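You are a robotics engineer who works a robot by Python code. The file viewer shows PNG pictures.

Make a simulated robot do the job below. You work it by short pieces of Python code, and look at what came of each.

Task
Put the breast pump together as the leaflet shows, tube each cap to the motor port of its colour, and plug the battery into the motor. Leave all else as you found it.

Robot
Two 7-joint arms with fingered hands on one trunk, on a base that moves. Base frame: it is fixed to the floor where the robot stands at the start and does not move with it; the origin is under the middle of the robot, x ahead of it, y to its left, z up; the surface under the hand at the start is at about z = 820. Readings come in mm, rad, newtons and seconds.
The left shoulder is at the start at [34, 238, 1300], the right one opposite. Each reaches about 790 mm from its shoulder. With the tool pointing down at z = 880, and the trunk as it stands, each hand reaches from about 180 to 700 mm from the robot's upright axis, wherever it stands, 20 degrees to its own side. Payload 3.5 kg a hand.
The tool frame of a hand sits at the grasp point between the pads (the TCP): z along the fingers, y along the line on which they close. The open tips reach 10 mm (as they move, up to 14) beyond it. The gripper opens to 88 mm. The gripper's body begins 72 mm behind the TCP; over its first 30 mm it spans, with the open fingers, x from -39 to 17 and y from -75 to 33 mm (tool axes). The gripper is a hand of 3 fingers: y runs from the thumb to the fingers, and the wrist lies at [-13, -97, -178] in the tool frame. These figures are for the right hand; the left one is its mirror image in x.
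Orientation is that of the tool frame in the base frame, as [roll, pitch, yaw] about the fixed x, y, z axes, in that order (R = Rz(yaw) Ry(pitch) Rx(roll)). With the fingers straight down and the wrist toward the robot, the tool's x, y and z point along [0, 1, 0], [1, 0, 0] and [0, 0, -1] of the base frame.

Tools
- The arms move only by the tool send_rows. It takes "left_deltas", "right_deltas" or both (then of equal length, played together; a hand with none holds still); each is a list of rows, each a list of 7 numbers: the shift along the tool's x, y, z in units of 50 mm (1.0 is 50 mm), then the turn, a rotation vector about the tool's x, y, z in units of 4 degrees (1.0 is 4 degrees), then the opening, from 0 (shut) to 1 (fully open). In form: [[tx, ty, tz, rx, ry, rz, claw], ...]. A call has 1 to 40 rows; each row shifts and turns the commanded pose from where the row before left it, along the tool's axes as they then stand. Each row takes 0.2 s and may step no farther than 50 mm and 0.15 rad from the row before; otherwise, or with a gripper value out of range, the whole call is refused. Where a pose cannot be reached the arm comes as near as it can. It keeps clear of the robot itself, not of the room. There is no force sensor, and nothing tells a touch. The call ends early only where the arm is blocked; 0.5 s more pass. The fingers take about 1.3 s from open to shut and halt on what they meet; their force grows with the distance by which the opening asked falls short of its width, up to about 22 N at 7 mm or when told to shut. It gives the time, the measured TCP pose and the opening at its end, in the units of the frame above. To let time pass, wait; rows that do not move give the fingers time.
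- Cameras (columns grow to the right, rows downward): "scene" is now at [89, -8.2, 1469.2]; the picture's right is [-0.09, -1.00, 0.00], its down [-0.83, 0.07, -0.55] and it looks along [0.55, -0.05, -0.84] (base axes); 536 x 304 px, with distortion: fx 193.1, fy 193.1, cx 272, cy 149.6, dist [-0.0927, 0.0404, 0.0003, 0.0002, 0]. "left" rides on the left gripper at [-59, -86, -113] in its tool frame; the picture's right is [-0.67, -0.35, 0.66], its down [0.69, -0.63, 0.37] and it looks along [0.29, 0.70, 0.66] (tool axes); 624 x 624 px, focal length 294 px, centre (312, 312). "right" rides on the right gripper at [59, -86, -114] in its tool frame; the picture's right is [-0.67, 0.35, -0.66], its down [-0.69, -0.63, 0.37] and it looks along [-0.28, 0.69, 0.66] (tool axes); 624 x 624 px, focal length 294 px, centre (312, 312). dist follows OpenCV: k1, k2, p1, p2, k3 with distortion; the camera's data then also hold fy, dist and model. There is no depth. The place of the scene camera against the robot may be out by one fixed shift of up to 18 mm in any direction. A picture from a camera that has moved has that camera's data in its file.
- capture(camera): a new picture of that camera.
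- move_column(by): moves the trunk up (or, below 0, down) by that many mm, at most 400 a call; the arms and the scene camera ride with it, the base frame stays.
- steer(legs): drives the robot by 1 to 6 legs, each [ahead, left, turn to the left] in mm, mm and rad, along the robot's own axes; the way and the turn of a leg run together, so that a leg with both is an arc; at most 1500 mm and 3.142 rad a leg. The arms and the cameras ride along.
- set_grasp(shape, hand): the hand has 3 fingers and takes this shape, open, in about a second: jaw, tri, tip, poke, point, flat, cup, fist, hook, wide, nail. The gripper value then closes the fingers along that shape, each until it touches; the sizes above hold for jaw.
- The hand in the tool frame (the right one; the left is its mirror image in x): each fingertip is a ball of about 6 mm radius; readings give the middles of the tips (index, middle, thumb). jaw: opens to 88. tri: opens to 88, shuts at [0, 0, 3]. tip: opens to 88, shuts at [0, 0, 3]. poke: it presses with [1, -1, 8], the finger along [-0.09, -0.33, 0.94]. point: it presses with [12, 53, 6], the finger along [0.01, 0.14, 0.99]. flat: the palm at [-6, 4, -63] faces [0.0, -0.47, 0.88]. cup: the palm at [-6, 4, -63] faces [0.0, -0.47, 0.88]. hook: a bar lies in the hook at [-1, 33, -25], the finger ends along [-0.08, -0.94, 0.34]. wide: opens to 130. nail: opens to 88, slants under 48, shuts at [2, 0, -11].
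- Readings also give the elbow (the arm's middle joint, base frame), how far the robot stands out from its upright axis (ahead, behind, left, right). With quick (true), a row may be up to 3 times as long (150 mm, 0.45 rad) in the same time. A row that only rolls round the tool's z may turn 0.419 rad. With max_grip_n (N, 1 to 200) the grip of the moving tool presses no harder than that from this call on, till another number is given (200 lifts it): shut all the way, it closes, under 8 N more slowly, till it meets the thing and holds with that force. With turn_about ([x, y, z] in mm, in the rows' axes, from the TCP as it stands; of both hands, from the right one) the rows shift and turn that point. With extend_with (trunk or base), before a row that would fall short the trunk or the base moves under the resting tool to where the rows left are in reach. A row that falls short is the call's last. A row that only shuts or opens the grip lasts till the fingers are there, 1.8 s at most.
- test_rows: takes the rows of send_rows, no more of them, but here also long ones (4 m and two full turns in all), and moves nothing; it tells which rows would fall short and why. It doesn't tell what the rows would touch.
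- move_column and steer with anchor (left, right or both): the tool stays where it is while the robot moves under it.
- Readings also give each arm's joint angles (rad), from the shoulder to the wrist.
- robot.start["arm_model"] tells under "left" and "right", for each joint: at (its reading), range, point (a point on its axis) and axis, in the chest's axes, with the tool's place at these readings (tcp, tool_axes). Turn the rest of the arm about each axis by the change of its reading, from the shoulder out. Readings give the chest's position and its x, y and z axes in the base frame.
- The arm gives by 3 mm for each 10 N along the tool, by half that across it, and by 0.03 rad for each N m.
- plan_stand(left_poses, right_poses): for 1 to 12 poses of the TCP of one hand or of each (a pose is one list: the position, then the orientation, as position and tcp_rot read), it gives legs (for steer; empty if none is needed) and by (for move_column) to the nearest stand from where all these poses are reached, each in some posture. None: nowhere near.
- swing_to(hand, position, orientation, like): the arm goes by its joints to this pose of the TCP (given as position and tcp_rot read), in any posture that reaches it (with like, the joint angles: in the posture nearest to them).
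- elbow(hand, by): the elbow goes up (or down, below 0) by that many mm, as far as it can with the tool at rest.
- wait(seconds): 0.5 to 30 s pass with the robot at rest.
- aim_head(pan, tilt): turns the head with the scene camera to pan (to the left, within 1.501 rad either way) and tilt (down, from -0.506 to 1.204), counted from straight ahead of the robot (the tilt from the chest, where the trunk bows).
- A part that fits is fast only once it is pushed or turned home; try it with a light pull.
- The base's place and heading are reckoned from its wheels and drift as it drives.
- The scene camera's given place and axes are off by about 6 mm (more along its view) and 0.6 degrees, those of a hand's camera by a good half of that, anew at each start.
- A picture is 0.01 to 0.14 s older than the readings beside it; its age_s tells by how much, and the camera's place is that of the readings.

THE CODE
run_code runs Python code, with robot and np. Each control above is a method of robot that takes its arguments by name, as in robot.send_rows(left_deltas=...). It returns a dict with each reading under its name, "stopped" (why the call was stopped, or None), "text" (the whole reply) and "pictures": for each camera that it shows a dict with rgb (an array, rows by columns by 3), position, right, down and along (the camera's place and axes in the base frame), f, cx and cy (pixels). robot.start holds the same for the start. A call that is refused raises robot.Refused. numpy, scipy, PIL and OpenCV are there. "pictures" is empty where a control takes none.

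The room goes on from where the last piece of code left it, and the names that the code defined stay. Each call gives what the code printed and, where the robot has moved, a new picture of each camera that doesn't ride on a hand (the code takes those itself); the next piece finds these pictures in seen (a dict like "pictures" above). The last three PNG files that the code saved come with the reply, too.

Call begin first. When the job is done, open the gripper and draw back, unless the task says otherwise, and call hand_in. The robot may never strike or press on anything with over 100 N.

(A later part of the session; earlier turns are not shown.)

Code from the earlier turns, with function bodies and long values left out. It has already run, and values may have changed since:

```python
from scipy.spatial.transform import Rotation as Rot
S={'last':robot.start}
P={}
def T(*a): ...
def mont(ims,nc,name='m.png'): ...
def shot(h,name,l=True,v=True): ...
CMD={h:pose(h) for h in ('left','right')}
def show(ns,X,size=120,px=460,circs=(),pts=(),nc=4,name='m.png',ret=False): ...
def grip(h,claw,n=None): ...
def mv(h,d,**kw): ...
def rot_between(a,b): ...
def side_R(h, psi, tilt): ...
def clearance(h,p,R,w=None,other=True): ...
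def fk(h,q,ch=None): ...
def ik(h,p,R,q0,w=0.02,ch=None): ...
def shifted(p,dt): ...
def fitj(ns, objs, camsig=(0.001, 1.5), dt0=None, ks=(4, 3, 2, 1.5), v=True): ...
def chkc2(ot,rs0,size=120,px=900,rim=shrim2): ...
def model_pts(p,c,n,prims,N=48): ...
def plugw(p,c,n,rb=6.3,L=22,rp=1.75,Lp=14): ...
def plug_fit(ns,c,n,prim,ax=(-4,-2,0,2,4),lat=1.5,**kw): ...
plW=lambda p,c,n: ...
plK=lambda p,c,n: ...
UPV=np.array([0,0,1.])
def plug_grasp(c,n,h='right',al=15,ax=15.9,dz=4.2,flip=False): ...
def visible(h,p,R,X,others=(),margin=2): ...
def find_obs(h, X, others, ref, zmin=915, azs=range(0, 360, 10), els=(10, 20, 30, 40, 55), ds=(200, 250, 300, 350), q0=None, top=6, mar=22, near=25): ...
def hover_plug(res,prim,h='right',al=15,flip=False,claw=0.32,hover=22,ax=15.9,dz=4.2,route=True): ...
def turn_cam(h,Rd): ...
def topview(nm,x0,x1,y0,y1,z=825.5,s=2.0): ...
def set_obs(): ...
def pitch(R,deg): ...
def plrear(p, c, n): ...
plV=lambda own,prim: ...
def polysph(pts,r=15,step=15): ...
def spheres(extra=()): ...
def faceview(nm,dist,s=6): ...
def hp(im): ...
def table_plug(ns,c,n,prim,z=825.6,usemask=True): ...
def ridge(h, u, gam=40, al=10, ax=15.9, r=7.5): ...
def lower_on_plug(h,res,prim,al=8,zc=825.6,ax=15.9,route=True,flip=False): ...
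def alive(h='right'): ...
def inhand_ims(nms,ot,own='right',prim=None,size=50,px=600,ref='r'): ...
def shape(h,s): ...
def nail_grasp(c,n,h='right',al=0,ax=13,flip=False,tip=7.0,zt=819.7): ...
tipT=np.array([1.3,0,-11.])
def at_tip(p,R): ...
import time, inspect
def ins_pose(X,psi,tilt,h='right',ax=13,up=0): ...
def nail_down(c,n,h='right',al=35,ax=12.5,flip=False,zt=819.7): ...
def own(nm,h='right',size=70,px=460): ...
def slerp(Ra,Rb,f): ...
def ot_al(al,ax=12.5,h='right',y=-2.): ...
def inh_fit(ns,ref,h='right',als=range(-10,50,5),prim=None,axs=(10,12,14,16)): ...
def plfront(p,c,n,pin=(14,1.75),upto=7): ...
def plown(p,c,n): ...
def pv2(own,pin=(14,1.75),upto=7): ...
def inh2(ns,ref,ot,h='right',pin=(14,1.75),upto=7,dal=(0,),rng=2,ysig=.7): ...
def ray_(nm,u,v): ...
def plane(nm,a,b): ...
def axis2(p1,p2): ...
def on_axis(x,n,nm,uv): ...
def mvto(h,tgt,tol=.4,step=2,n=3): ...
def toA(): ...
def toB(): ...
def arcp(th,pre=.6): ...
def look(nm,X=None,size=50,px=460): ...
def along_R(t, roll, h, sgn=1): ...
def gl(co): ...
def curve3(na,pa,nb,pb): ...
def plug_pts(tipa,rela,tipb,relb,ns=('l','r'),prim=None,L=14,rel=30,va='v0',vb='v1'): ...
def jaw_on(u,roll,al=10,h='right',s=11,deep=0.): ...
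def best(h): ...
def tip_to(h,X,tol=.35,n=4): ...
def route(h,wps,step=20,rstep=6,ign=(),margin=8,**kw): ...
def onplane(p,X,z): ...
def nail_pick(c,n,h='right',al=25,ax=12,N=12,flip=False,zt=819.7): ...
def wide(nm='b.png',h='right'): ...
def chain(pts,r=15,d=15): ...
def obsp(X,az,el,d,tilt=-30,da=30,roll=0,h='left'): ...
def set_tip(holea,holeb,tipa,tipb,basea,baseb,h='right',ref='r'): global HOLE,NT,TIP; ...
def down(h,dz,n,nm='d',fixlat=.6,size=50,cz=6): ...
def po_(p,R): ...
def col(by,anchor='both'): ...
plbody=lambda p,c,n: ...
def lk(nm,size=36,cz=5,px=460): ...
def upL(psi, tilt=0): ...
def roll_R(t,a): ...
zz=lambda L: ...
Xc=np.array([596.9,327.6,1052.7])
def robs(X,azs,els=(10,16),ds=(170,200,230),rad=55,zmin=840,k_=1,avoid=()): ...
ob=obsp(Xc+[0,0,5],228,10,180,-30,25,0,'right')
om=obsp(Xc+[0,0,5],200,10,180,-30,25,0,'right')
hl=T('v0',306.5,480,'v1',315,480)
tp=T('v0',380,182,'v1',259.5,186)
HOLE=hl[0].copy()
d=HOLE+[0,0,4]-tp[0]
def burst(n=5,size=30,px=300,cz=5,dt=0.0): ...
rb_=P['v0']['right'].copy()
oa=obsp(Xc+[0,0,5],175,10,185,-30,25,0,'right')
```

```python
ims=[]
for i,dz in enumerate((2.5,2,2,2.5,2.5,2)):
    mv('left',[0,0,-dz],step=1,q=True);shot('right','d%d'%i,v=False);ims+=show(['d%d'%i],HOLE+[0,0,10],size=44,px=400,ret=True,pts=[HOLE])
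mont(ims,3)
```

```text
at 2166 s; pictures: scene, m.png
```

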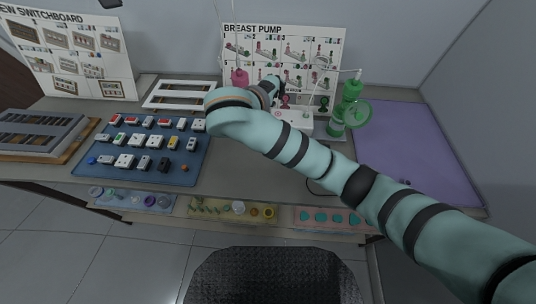

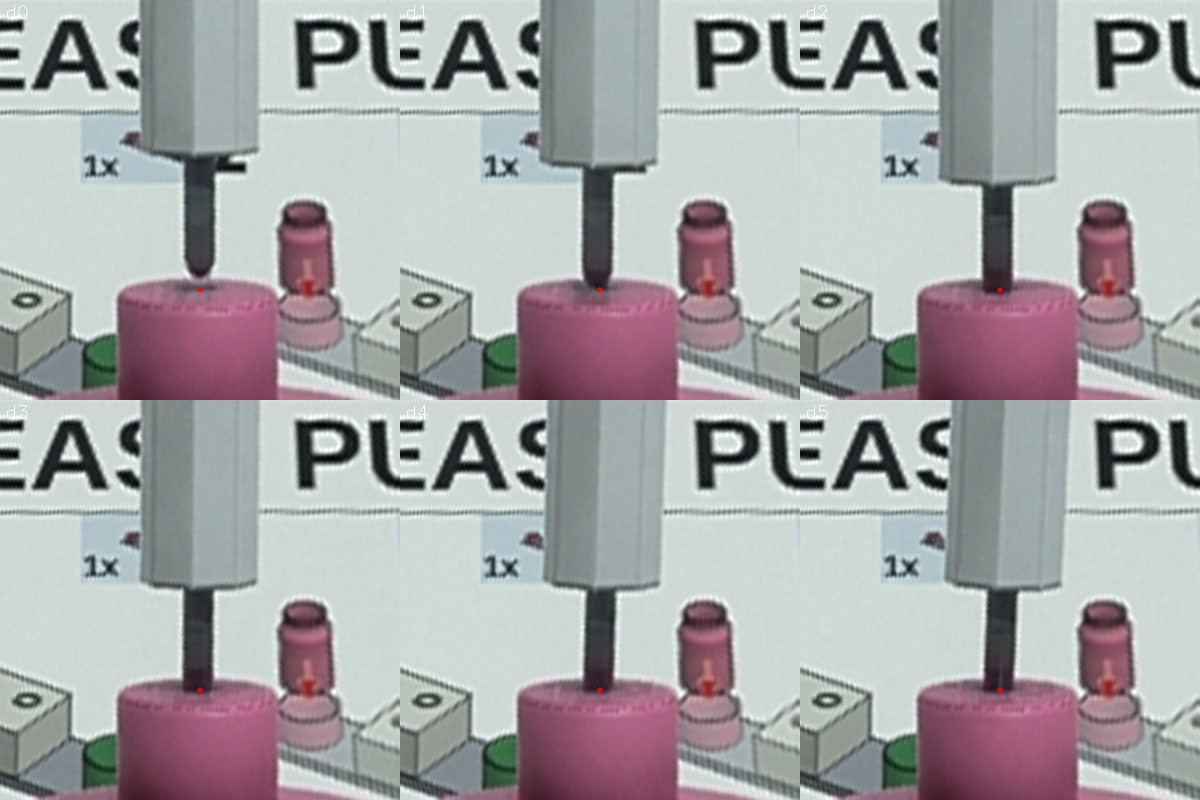

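```python
shot('right','la',v=False)
route('right',[om,ob]);shot('right','lb',v=False)
show(['la','lb'],HOLE+[0,0,14],size=50,px=600,pts=[HOLE,HOLE+[0,0,11],HOLE+[0,0,25]])
def jaw_up(c,psi,al=10,s=15.5,deep=0.,n=(0,0,1),h='right'):
    R=rot_between(UPV,np.array(n,float))@side_R(h,psi,al);return np.array(c)+np.array(n)*s-R@np.array([-2. if h=='right' else 2.,0,3-deep]),R
for psi in (40,50,60,70):
    p,R=jaw_up(HOLE+[0,0,11],psi);q,e=ik('right',p,R,S['last']['right_joint angles'])
    print(psi,np.round(q,2),round(e,2),np.round(fk('right',q)[2][3]),{k:round(v) for k,v in clearance('right',p-[0,0,11],R,w=12).items() if v<80})
```

```text
2 rows: every row is in reach
right [ 621.4  191.8 1035.4] [1.29, 0.782, -1.197, 1.698, 0.592, -0.949, 1.482] [324.7, -133.2, 1162.7] 8.8
40 [ 0.89 -0.01 -0.73  1.51 -0.21 -1.42  2.91] 0.0 [ 267.   51. 1003.] {'p': 4}
50 [ 0.84  0.06 -0.68  1.58 -0.14 -1.19  2.71] 0.0 [265.  28. 996.] {'p': 4}
60 [ 0.81  0.11 -0.61  1.6   0.01 -0.97  2.45] 0.0 [263.  11. 992.] {'p': 4}
70 [ 0.84  0.19 -0.59  1.58  0.25 -0.79  2.21] 0.0 [ 272.  -12. 1000.] {'p': 4}
at 2169 s; pictures: scene, m.png
```

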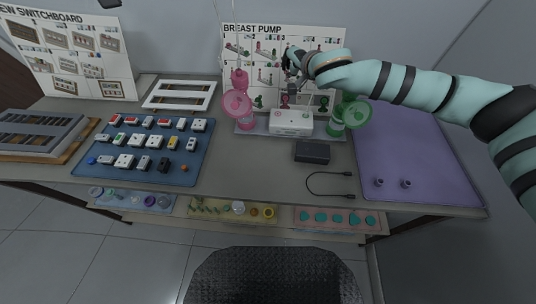

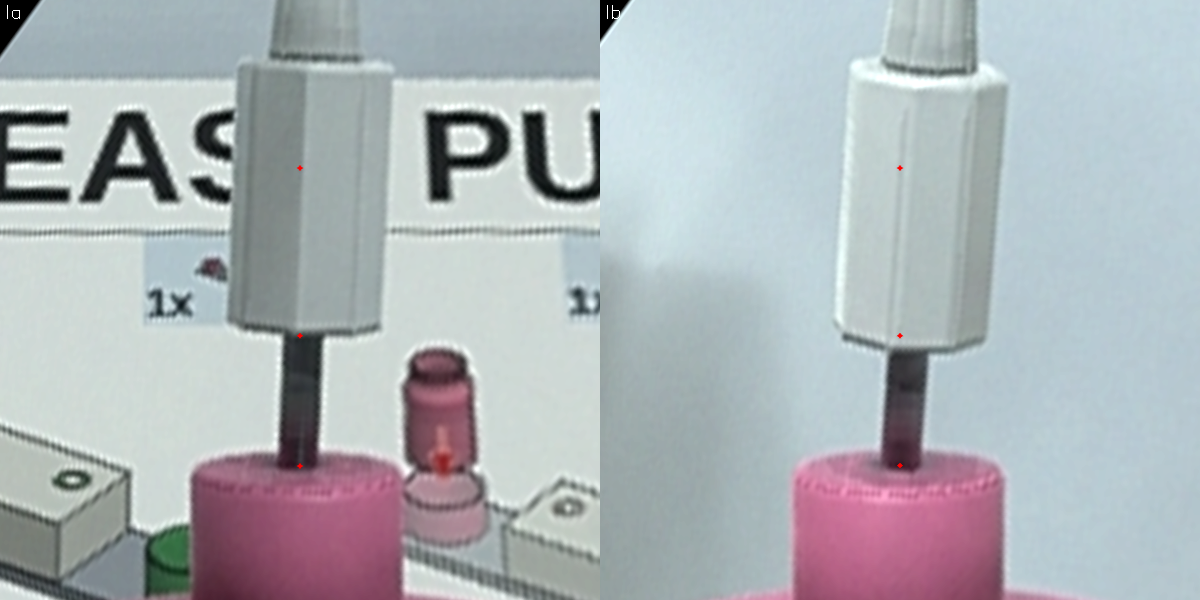

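```python
pj,Rj=jaw_up(HOLE+[0,0,10.3],60,al=10,s=15.5)
route('right',[(pj-Rj[:,2]*80+[0,0,5],Rj),(pj-Rj[:,2]*30,Rj)],claw=0.33,ign=('p',))
def tcp_to(h,X,tol=.35,n=4,step=2):
    for i in range(n):
        t,R=best(h);e=np.array(X)-t
        if np.linalg.norm(e)<tol: break
        mv(h,e*(1 if i==0 else .8),step=step,q=True)
    else: t,R=best(h);e=np.array(X)-t
    print('tcp err',np.round(-e,2),'tcpv' in P['_b']);return t,R
t_,R_=tcp_to('right',pj-Rj[:,2]*30,tol=.8,n=2)
print(np.degrees(Rot.from_matrix(R_@Rj.T).as_rotvec()))
mv('right',Rj[:,2]*30,step=6,q=True);t_,R_=tcp_to('right',pj)
shot('right','r');shot('left','l',l=False)
show(['r','l'],HOLE+[0,0,20],size=80,px=600,pts=[HOLE,HOLE+[0,0,25.8]])
```

```text
4 rows: every row is in reach
right [ 580.8  301.1 1086.8] [0.808, 0.232, -0.675, 1.744, 0.072, -1.061, 2.548] [266.4, -28.4, 993.5] 28.5
tcp err [0.44 0.6  0.17] True
[-0.09 -0.17 -0.05]
tcp err [-0.38  0.69  0.18] True
loc 53 dt [-1.71  1.05 -0.46] dr [-0.03  0.16  0.12] rms 0.026
at 2178 s; pictures: scene, m.png
```

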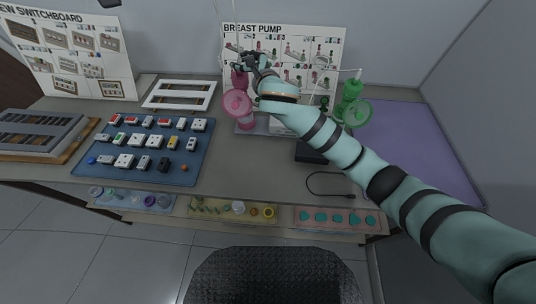

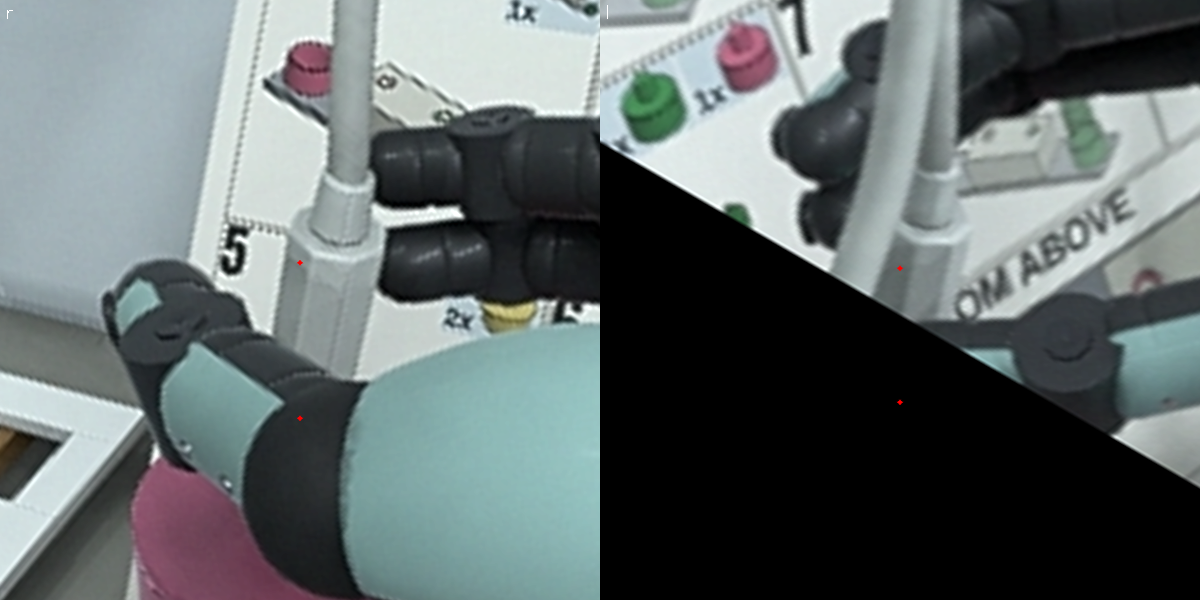

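```python
mv('left',[0,0,4.5],step=1,q=True);robot.wait(seconds=1)
shot('right','r');shot('left','l',l=False)
show(['r','l'],HOLE+[0,0,25],size=60,px=600,pts=[HOLE,HOLE+[0,0,25.8],HOLE+[0,0,40]])
```

```text
loc 53 dt [-1.72  1.06 -0.47] dr [-0.03  0.16  0.12] rms 0.025
at 2180 s; pictures: scene, m.png
```

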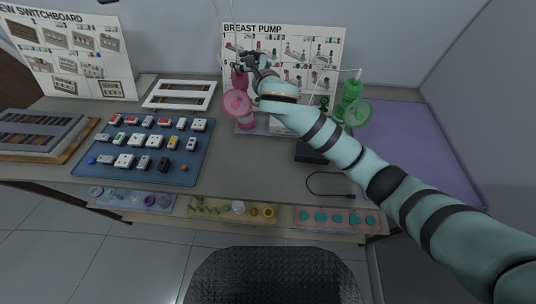

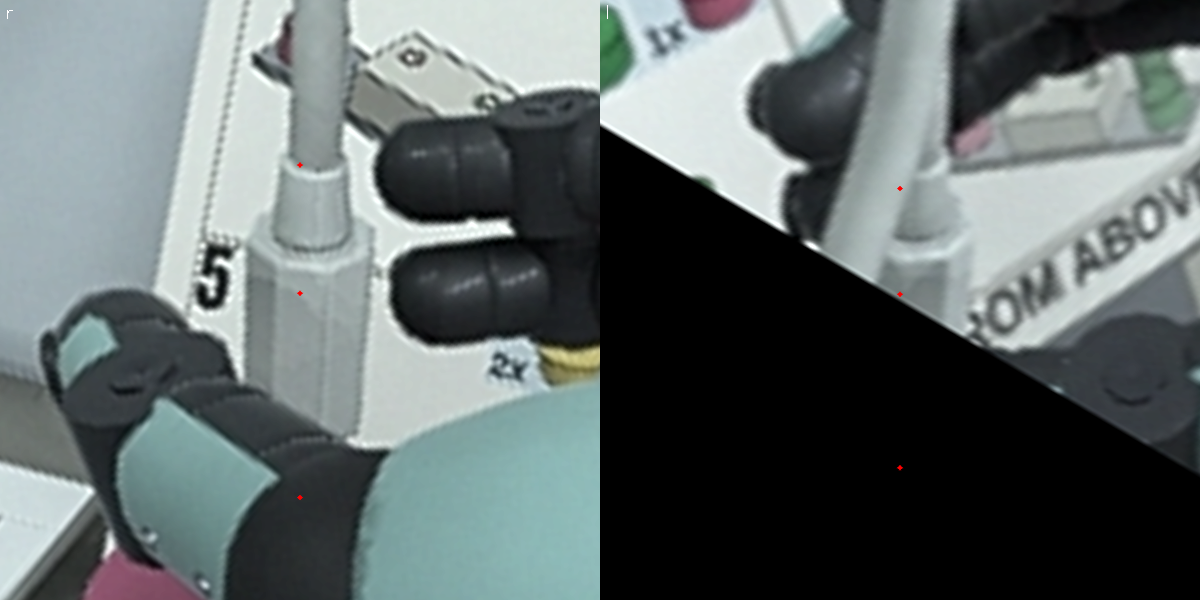

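```python
shot('right','r0',v=False)
grip('right',0,8);shot('right','r1',v=False);alive()
mv('left',[0,0,-8],step=2,q=True)
TIP=Rj.T@(HOLE+[0,0,10.5-14]-best('right')[0]);NT=Rj.T@UPV;print(TIP)
def press(h,dz,n,nm='d',fixlat=.5):
    out=[]
    for i in range(n):
        t,R=best(h);e=HOLE-(t+R@TIP);e[2]=0;e=np.clip(e,-1,1)*fixlat
        mv(h,e+[0,0,-dz],step=1,q=True);q=shot(h,nm+str(i),v=False);t,R=q['best']
        print('tipc-hole',np.round(t+R@TIP-HOLE,1),'lag',np.round(t-CMD[h][0],1),S['last'][h+'_fingertips'])
        out+=show([nm+str(i)],HOLE+[0,0,20],size=60,px=400,ret=True,pts=[HOLE+[0,0,z] for z in (22,26,30)]);alive(h)
    return out
ims=show(['r1'],HOLE+[0,0,20],size=60,px=400,ret=True,pts=[HOLE+[0,0,z] for z in (22,26,30)])
print('lag0',np.round(best('right')[0]-CMD['right'][0],1))
ims+=press('right',2,2)
mont(ims,3)
```

```text
grip right 4.5 [[5.0, 4.4, 3.8], [-10.4, 9.0, 2.8], [-0.1, -11.3, 2.4]] None
[-31.21   0.73   7.82]
lag0 [-0.8  1.4  0.4]
tipc-hole [ 0.3 -1.4 -4.1] lag [-0.7  0.   1.8] [[5.0, 4.4, 3.8], [-10.4, 9.0, 2.8], [-0.1, -11.3, 2.4]]
tipc-hole [ 0.3 -0.7 -5.2] lag [-0.6  0.1  2.7] [[5.0, 4.4, 3.8], [-10.4, 9.0, 2.8], [0.3, -11.5, 2.3]]
at 2185 s; pictures: scene, m.png
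```

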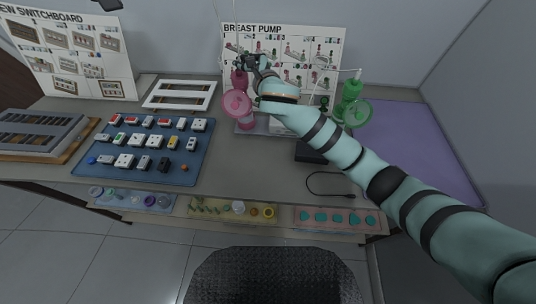

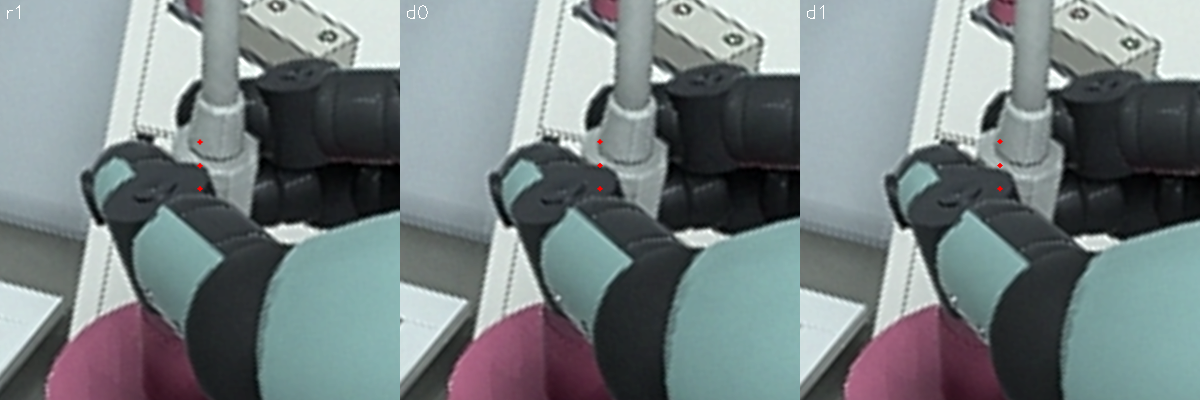

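```python
mv('right',[0,0,2.5],step=1,q=True);grip('right',0.33);mv('left',[0,0,3],step=1,q=True)
mv('right',-Rj[:,2]*30,step=6,q=True)
route('right',[(pj-Rj[:,2]*80+[0,0,5],Rj),ob],ign=('p',));shot('right','lb',v=False)
route('right',[om,oa]);shot('right','la',v=False)
show(['la','lb'],HOLE+[0,0,14],size=50,px=600,pts=[HOLE,HOLE+[0,0,7],HOLE+[0,0,25]])
```

```text
grip right 26.1 [[5.5, 20.0, 4.4], [-9.7, 20.5, 3.0], [0.2, -21.3, 2.9]] None
4 rows: every row is in reach
right [ 621.4  195.5 1033.8] [1.3, 0.775, -1.218, 1.693, 0.578, -0.953, 1.51] [326.3, -135.8, 1164.1] 26.1
2 rows: every row is in reach
right [ 499.1  228.5 1034.8] [0.939, -0.012, -0.82, 1.709, 0.651, -2.834, 2.41] [272.2, 55.6, 1014.6] 26.1
at 2200 s; pictures: scene, m.png
```

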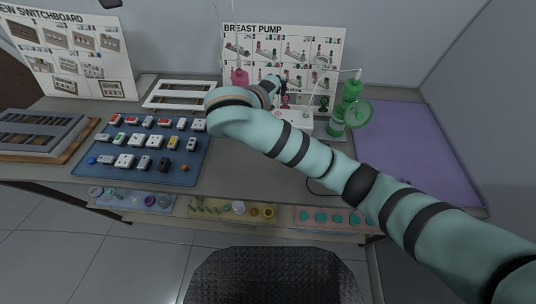

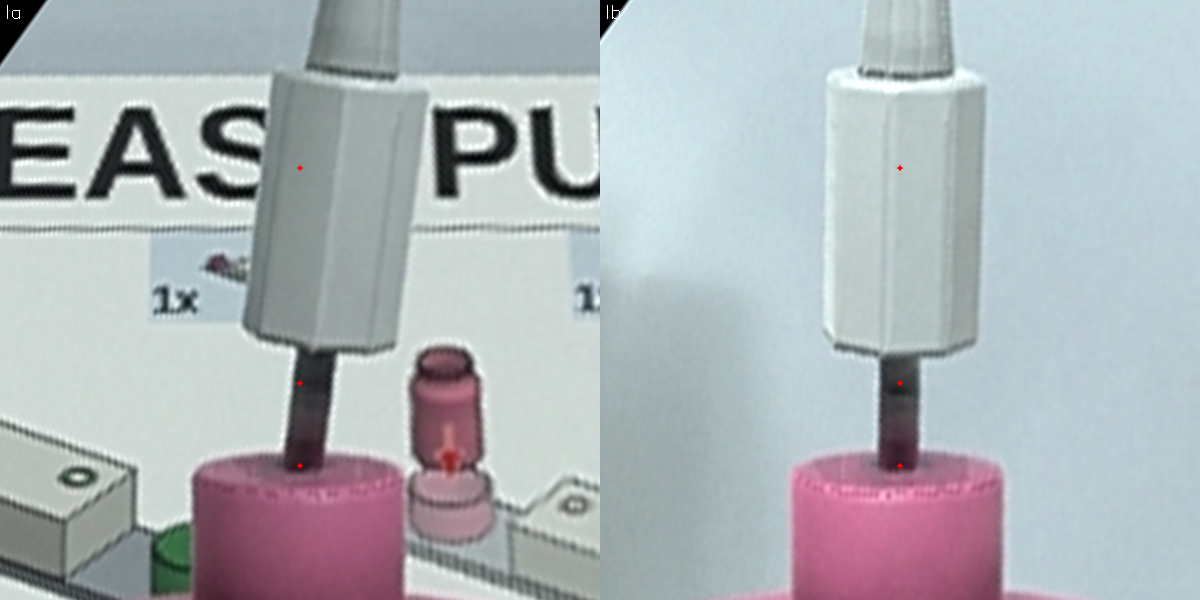

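```python
print(tipT)
mv('left',[0,0,5],step=1,q=True);robot.wait(seconds=1)
shot('right','la',v=False)
route('right',[om]);shape('right','nail');grip('right',0.3)
route('right',[ob]);shot('right','lb',v=False)
show(['la','lb'],HOLE+[0,0,14],size=50,px=600,pts=[HOLE,HOLE+[0,0,10],HOLE+[0,0,22]])
```

```text
[  1.3   0.  -11. ]
1 rows: every row is in reach
right [ 554.2  196.6 1033.4] [1.154, 0.524, -1.058, 1.892, 0.709, -2.014, 2.063] [324.5, -80.6, 1096.7] 26.1
nail 82.1 [[0.9, 46.6, 2.9], [-7.5, -1.8, -35.9], [1.2, -49.1, 0.8]] None
grip right 26.9 [[0.8, 19.8, -11.0], [-7.8, -2.8, -38.7], [1.0, -20.4, -12.3]] None
1 rows: every row is in reach
right [ 620.6  195.4 1033.9] [1.295, 0.78, -1.21, 1.698, 0.583, -0.949, 1.499] [324.9, -137.4, 1161.5] 26.9
at 2208 s; pictures: scene, m.png
```

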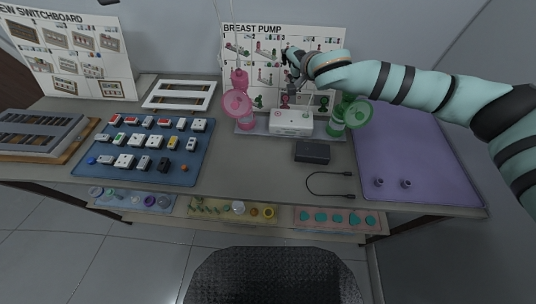

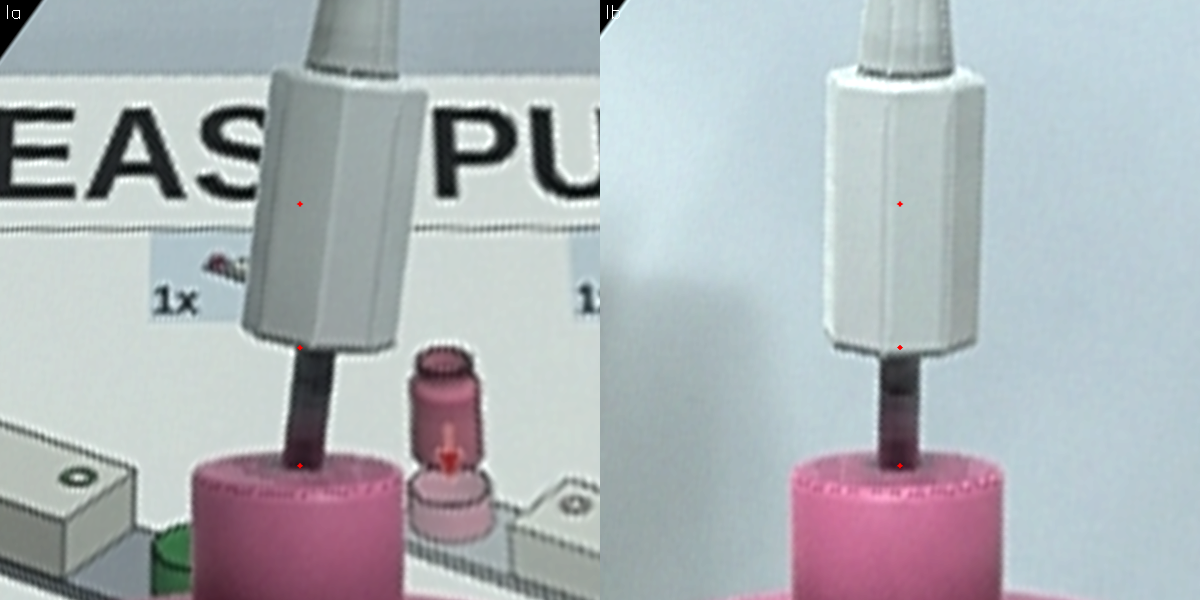

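```python
f_=T('v0',320,342,'v1',300,345);t_=T('v0',352,83,'v1',307,84);print(f_,t_)
n_=t_[0]-f_[0];n_/=np.linalg.norm(n_);Xn=f_[0]+n_*12.5;print(n_,Xn-HOLE)
Rn_=side_R('right',60,22);pn_,_=at_tip(Xn,Rn_)
route('right',[(pn_-Rn_[:,2]*80+[0,0,5],Rn_),(pn_-Rn_[:,2]*30,Rn_)],ign=('p',))
tcp_to('right',pn_-Rn_[:,2]*30,tol=.8,n=2)
mv('right',Rn_[:,2]*30,step=6,q=True);t_,R_=tcp_to('right',pn_)
shot('right','r');shot('left','l',l=False)
ft=np.array(S['last']['right_fingertips']);t_,R_=P['r']['best']
show(['r','l'],HOLE+[0,0,20],size=70,px=600,pts=[HOLE,Xn,t_+R_@ft[0],t_+R_@ft[2]])
```

```text
(array([ 596.77,  326.23, 1063.13]), array([0.07, 0.07])) (array([ 595.24,  323.8 , 1084.55]), array([0.04, 0.04]))
[-0.07 -0.11  0.99] [-2.31 -2.97 22.91]
4 rows: every row is in reach
right [ 586.   309.6 1081.9] [0.988, 0.309, -0.784, 1.714, 0.351, -1.306, 2.594] [299.9, -33.8, 1042.0] 26.9
tcp err [-0.23 -0.    1.04] True
tcp err [ 0.24 -0.04 -0.25] True
loc 54 dt [-0.68  0.3  -0.27] dr [-0.02  0.06  0.05] rms 0.028
at 2217 s; pictures: scene, m.png
```

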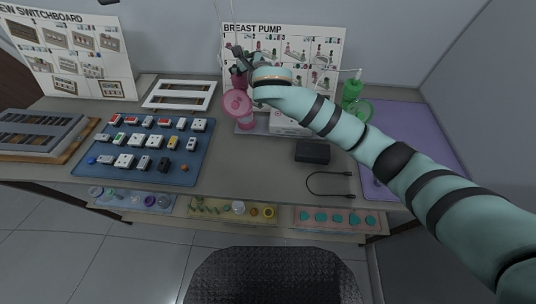

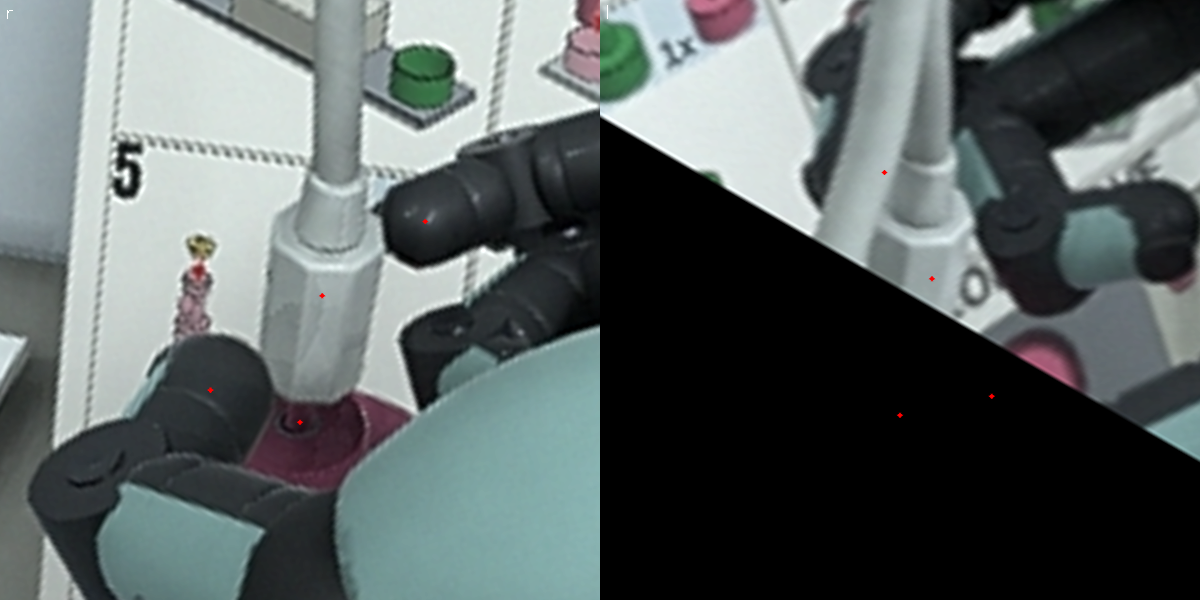

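```python
grip('right',0,14);alive();q=shot('right','r1',v=False)
def pinch(h='right',q=None):
    t,R=best(h) if q is None else q['best'];ft=np.array(S['last'][h+'_fingertips']);return t+R@(ft[0]+ft[2])/2
print('pinch',pinch(q=q)-HOLE,'Xn',Xn-HOLE)
ims=show(['r1'],HOLE+[0,0,16],size=60,px=400,ret=True,pts=[HOLE])
e=HOLE-pinch();e[2]=0;mv('right',e,step=1,q=True)
q=shot('right','r2',v=False);print('pinch',pinch(q=q)-HOLE,'lag',q['best'][0]-CMD['right'][0])
ims+=show(['r2'],HOLE+[0,0,16],size=60,px=400,ret=True,pts=[HOLE])
def press(h,dz,n,nm='d',fixlat=.5,off=(0,0,0)):
    out=[]
    for i in range(n):
        e=HOLE+off-pinch(h);e[2]=0;e=np.clip(e,-1,1)*fixlat
        mv(h,e+[0,0,-dz],step=1,q=True);q=shot(h,nm+str(i),v=False)
        print('pinch-hole',np.round(pinch(h,q)-HOLE,1),'lag',np.round(q['best'][0]-CMD[h][0],1),S['last'][h+'_fingertips'])
        out+=show([nm+str(i)],HOLE+[0,0,16],size=60,px=400,ret=True,pts=[HOLE]);alive(h)
    return out
mv('left',[0,0,-5],step=2,q=True)
ims+=press('right',1.5,2)
mont(ims,4)
```

```text
grip right 7.0 [[7.3, 6.8, -9.9], [-8.2, -2.9, -47.8], [1.4, -11.3, -13.3]] None
pinch [-3.87 -1.36 25.68] Xn [-2.31 -2.97 22.91]
pinch [ 0.2   1.12 26.91] lag [-0.05  1.05  1.31]
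pinch-hole [ 0.2  0.8 25.9] lag [0.1 1.3 1.8] [[5.8, 6.9, -11.1], [-8.1, -2.3, -48.9], [4.0, -11.4, -12.3]]
pinch-hole [-0.7 -0.3 25.5] lag [-0.2  0.4  2.5] [[5.8, 6.9, -11.1], [-8.1, -2.3, -48.9], [4.8, -12.4, -12.7]]
at 2223 s; pictures: scene, m.png
```

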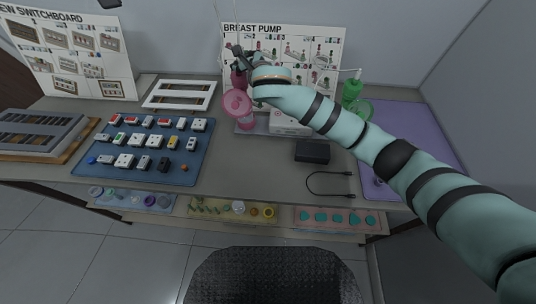

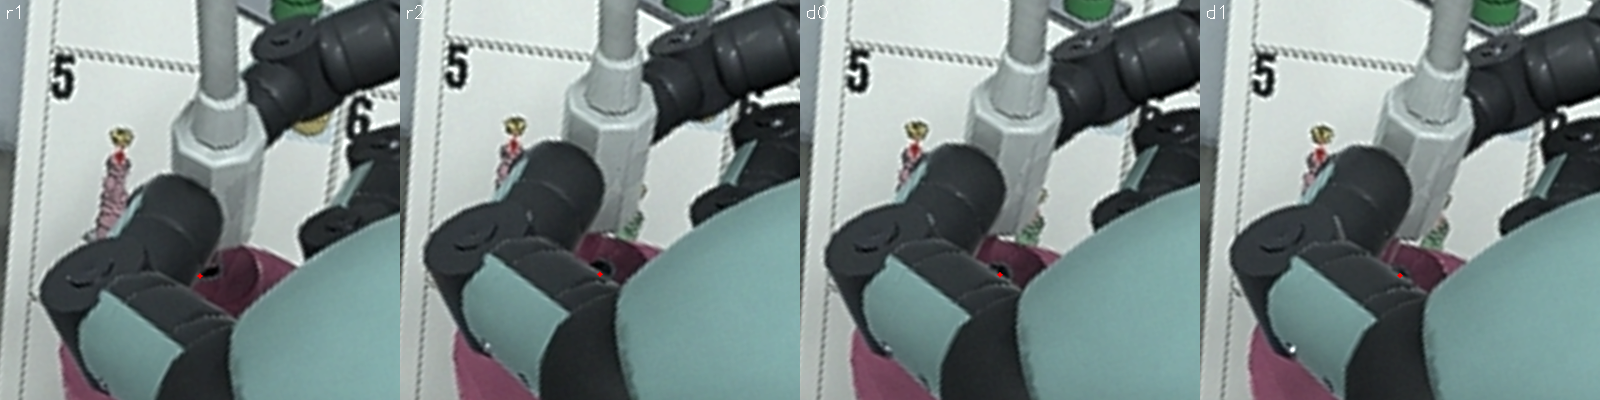

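```python
mv('left',[0,0,12],step=3,q=True);mv('right',[0,0,7],step=2,q=True)
grip('right',0.3)
mv('right',-Rn_[:,2]*30,step=6,q=True)
route('right',[(pn_-Rn_[:,2]*80+[0,0,8],Rn_),ob],ign=('p',));shape('right','jaw');grip('right',0.33);shot('right','lb',v=False)
route('right',[om,oa]);shot('right','la',v=False)
show(['la','lb'],HOLE+[0,0,8],size=40,px=600,pts=[HOLE,HOLE+[0,0,4]])
```

```text
grip right 27.1 [[2.0, 19.0, -10.9], [-8.4, -2.5, -39.3], [0.5, -19.5, -12.5]] None
4 rows: every row is in reach
right [ 620.3  192.  1033.6] [1.288, 0.778, -1.197, 1.698, 0.588, -0.953, 1.485] [325.8, -134.3, 1160.1] 27.1
jaw 82.8 [[5.5, 47.0, 2.9], [-9.0, 44.3, 4.6], [0.8, -47.3, 1.7]] None
grip right 29.9 [[5.5, 20.7, 2.9], [-9.1, 19.8, 2.9], [1.0, -20.7, 1.7]] None
2 rows: every row is in reach
right [ 499.   227.6 1034.6] [0.934, -0.019, -0.815, 1.709, 0.634, -2.826, 2.4] [273.8, 57.4, 1011.3] 29.9
at 2240 s; pictures: scene, m.png
```

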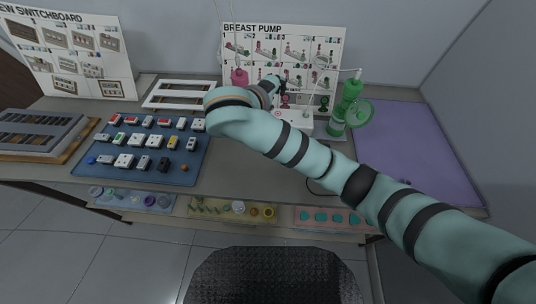

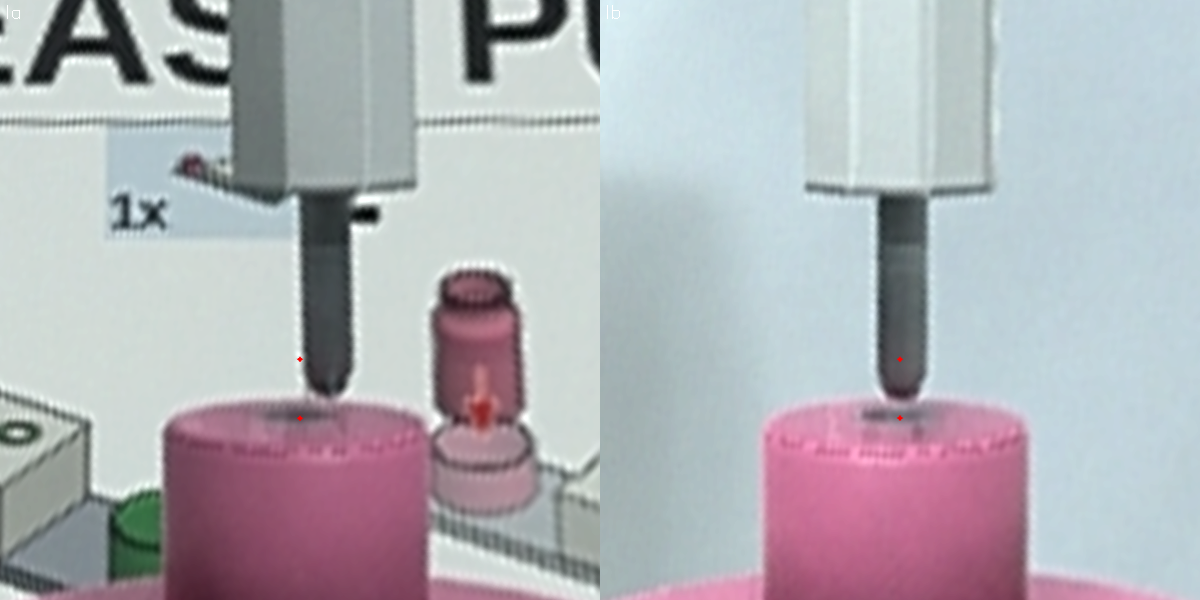

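```python
def lat2(da,db,sc):
    A_=np.array([P['v0']['right'][:2],P['v1']['right'][:2]]);return np.r_[np.linalg.solve(A_,np.array([da,db])/sc),0]
v=lat2(30,5,15);print(v);HOLE=HOLE+lat2(-3,-3,15)
mv('left',-v+[0,0,.5],step=1,q=True);robot.wait(seconds=1)
ims=[]
for i,dz in enumerate((0,2,2,1.5)):
    if dz: mv('left',[0,0,-dz],step=1,q=True)
    shot('right','d%d'%i,v=False);ims+=show(['d%d'%i],HOLE+[0,0,10],size=40,px=400,ret=True,pts=[HOLE])
mont(ims,4)
```

```text
[-1.31 -1.87  0.  ]
at 2245 s; pictures: scene, m.png
```

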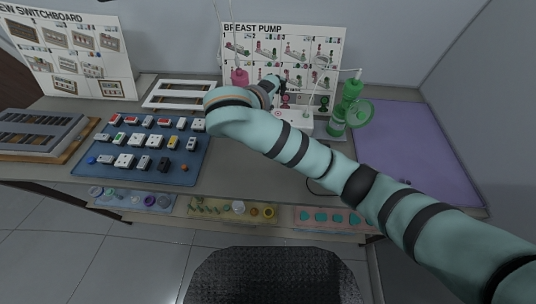

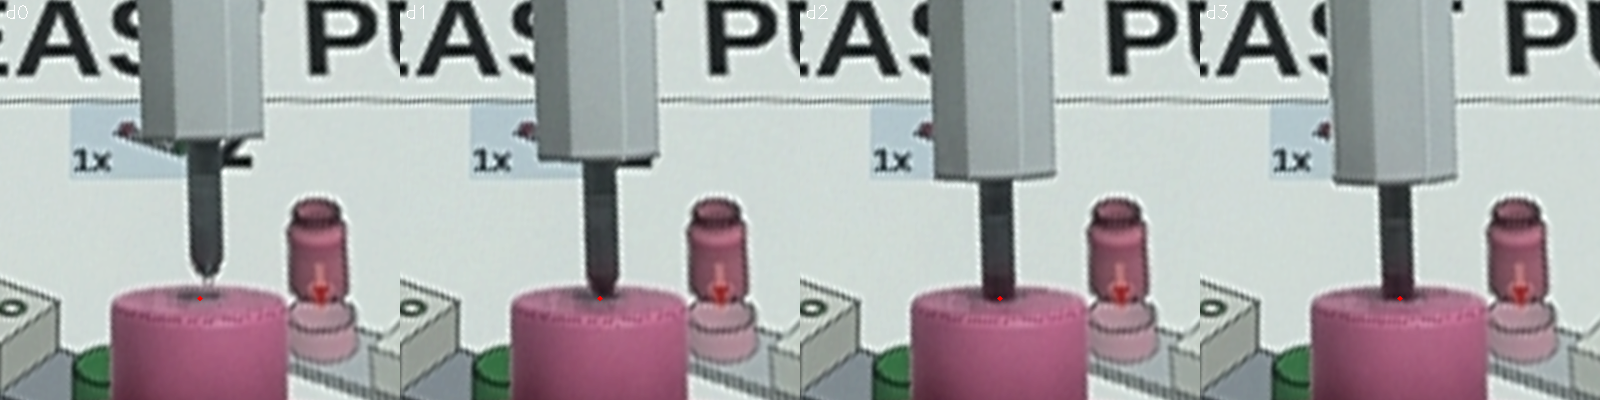

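```python
mv('left',[0,0,-.7],step=1,q=True)
shot('right','la',v=False);route('right',[om,ob]);shot('right','lb',v=False)
ims=show(['la','lb'],HOLE+[0,0,16],size=50,px=600,pts=[HOLE,HOLE+[0,0,11.5],HOLE+[0,0,33.5]],ret=True);mont(ims,2)
for psi in (42,48):
  for al in (4,8):
    p,R=jaw_up(HOLE+[0,0,11.5],psi,al,s=11.5);q,e=ik('right',p,R,S['last']['right_joint angles'])
    print(psi,al,np.round(q,2),round(e,2),np.round(fk('right',q)[2][3]),{k:round(v) for k,v in clearance('right',p-[0,0,8],R,w=12).items() if v<80})
```

```text
2 rows: every row is in reach
right [ 621.6  193.  1035.1] [1.3, 0.782, -1.213, 1.698, 0.586, -0.949, 1.496] [326.2, -136.1, 1163.5] 29.9
42 4 [ 0.83 -0.   -0.74  1.5  -0.37 -1.27  2.97] 0.0 [259.  44. 992.] {'p': 3}
42 8 [ 0.87  0.02 -0.75  1.52 -0.25 -1.35  2.93] 0.0 [ 267.   42. 1000.] {'p': 4}
48 4 [ 0.82  0.05 -0.72  1.54 -0.31 -1.14  2.88] 0.0 [260.  27. 990.] {'p': 4}
48 8 [ 0.84  0.05 -0.71  1.56 -0.21 -1.2   2.8 ] 0.0 [264.  29. 994.] {'p': 4}
at 2248 s; pictures: scene, m.png
```

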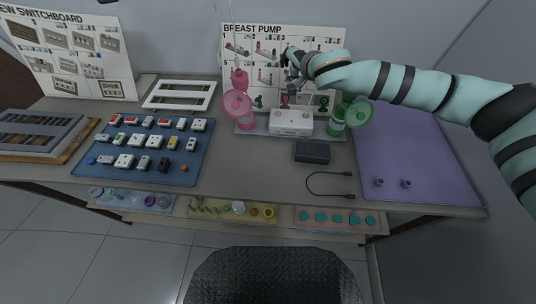

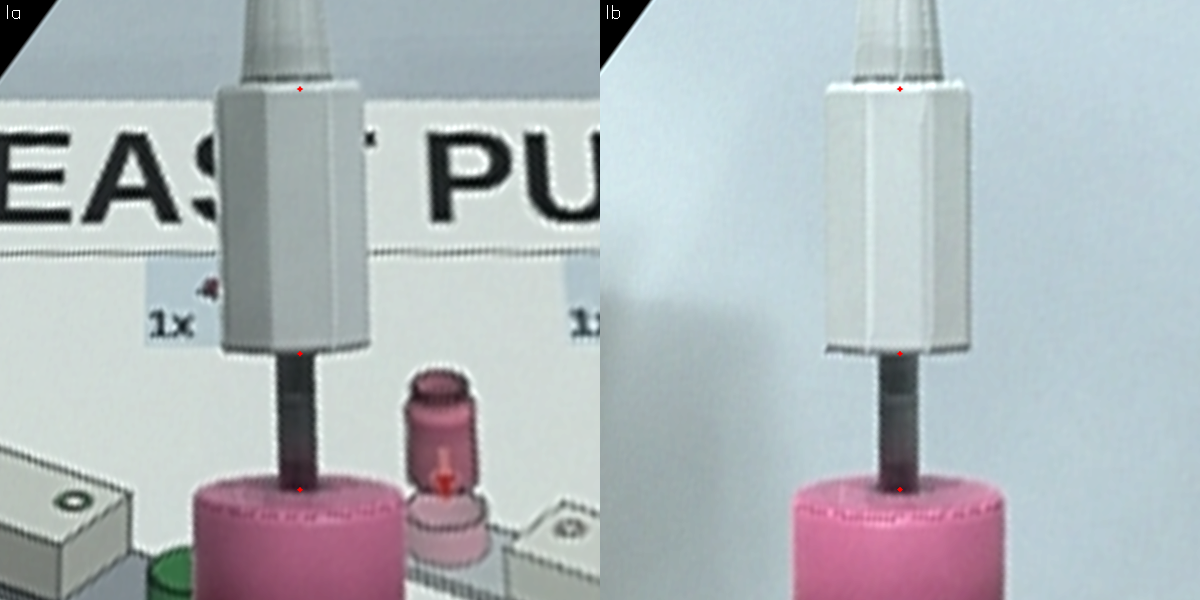

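```python
c_=HOLE+lat2(-7,-1,12)+[0,0,11.7]
pj,Rj=jaw_up(c_,48,al=4,s=11.5,deep=-.2)
route('right',[(pj-Rj[:,2]*80+[0,0,8],Rj),(pj-Rj[:,2]*30+[0,0,2],Rj)],claw=0.3,ign=('p',))
tcp_to('right',pj-Rj[:,2]*30,tol=.8,n=2)
mv('right',Rj[:,2]*30,step=6,q=True);t_,R_=tcp_to('right',pj,tol=.3)
print(np.degrees(Rot.from_matrix(R_@Rj.T).as_rotvec()))
def pv(nm,size=60,px=500,cz=20,zs=(22,26,30,34)):
    q=shot('right',nm,v=False);t,R=q['best'];ft=np.array(S['last']['right_fingertips'])
    return show([nm],HOLE+[0,0,cz],size=size,px=px,ret=True,pts=[HOLE+[0,0,z] for z in zs]+[t+R@f for f in ft])
ims=pv('r0');grip('right',0.2);ims+=pv('r1');print(best('right')[0]-pj);mont(ims,2)
```

```text
5 rows: every row is in reach
right [ 575.9  305.  1083.3] [0.724, 0.063, -0.679, 1.696, -0.291, -1.157, 2.763] [237.9, 15.5, 969.2] 25.8
tcp err [-0.32  0.57 -0.71] True
tcp err [ 0.54 -0.09  0.12] True
[-0.08 -0.13  0.15]
grip right 17.7 [[5.1, 15.1, 2.5], [-9.0, 14.5, 2.9], [0.4, -15.7, 3.3]] None
[ 0.51 -0.1   0.14]
at 2260 s; pictures: scene, m.png
```

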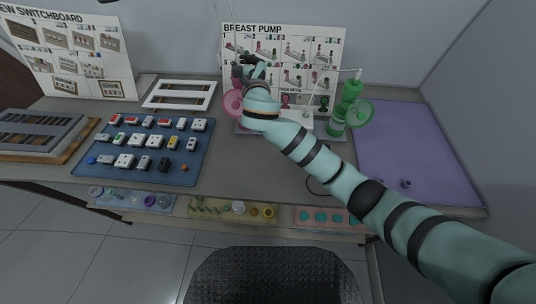

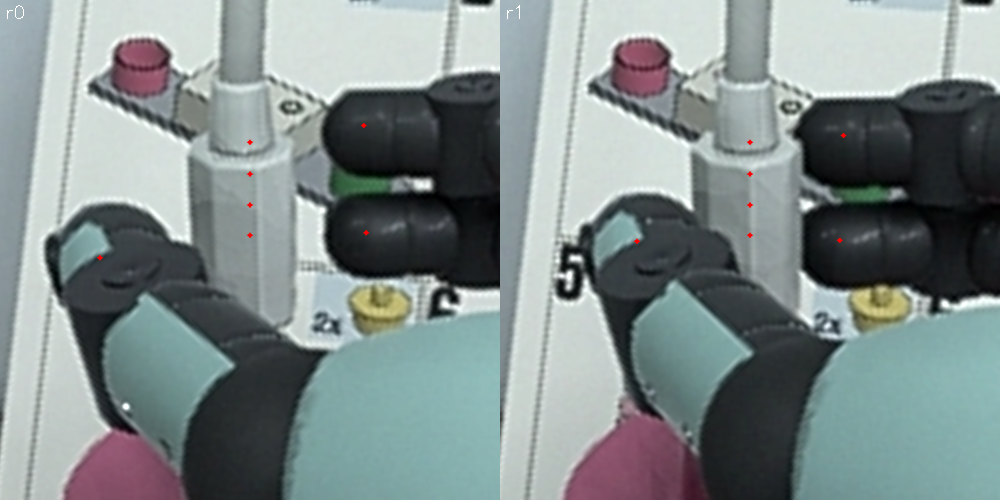

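```python
grip('right',0,10);ims=pv('r2');alive();print(P['r2']['best'][0]-pj)
mv('left',[0,0,-4],step=2,q=True)
def press2(dz,n,nm='d',lat=(0,0,0)):
    out=[]
    for i in range(n):
        mv('right',np.array(lat)*(i==0)+[0,0,-dz],step=1,q=True);out+=pv(nm+str(i));t=P[nm+str(i)]['best'][0]
        print('tcp-pj',np.round(t-pj,1),'lag',np.round(t-CMD['right'][0],1),S['last']['right_fingertips']);alive()
    return out
print('lag0',P['r2']['best'][0]-CMD['right'][0])
ims+=press2(1.5,2)
mont(ims,3)
```

```text
grip right 8.1 [[4.1, 10.2, 3.4], [-10.1, 10.3, 2.1], [0.0, -11.1, 1.7]] None
[ 0.51 -0.1   0.22]
lag0 [-0.45  0.89  0.01]
tcp-pj [ 0.   0.3 -0.6] lag [-1.   1.3  0.7] [[4.1, 10.2, 3.4], [-10.1, 10.3, 2.1], [0.0, -11.1, 1.7]]
tcp-pj [ 0.1  0.4 -1.6] lag [-0.9  1.4  1.2] [[4.1, 10.2, 3.4], [-10.1, 10.3, 2.1], [0.0, -11.1, 1.7]]
at 2264 s; pictures: scene, m.png
```

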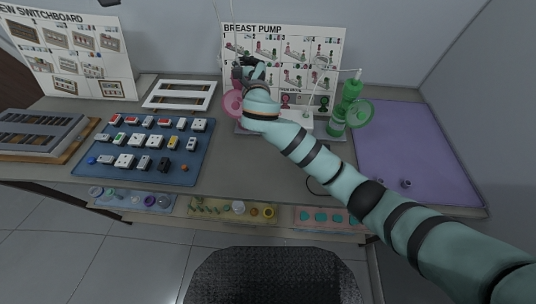

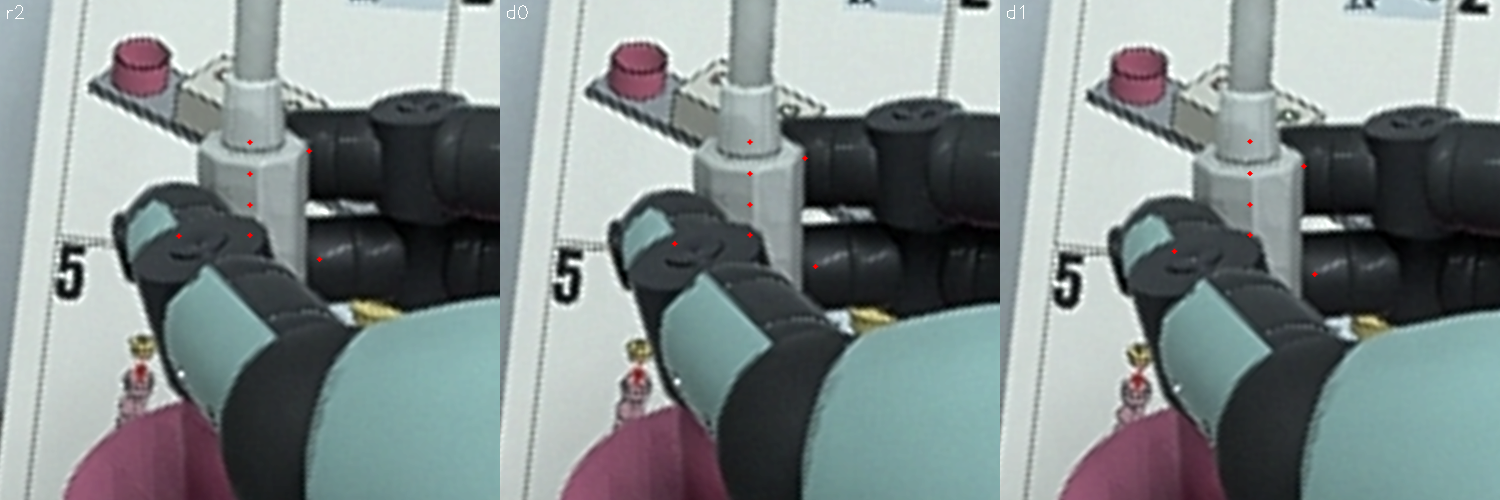

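```python
grip('right',0,17);ims=press2(1.7,4);mont(ims,4)
```

```text
grip right 7.1 [[2.3, 9.2, 2.8], [-8.9, 8.9, 3.2], [-0.2, -11.2, 2.1]] None
tcp-pj [-0.7  0.1 -2.4] lag [-1.6  1.1  2.1] [[2.3, 9.2, 2.8], [-8.9, 8.9, 3.2], [1.1, -10.3, 1.6]]
tcp-pj [-0.6  0.6 -3.3] lag [-1.5  1.6  2.9] [[3.1, 10.1, 2.9], [-8.9, 8.9, 3.2], [1.1, -10.3, 1.6]]
tcp-pj [-0.5  1.  -4.8] lag [-1.5  2.   3.1] [[3.1, 10.1, 2.9], [-10.6, 8.7, 3.1], [0.0, -9.6, 2.1]]
tcp-pj [-0.3  0.4 -5.6] lag [-1.2  1.4  4. ] [[3.1, 10.1, 2.9], [-10.6, 8.7, 3.1], [0.0, -9.6, 2.1]]
at 2268 s; pictures: scene, m.png
```

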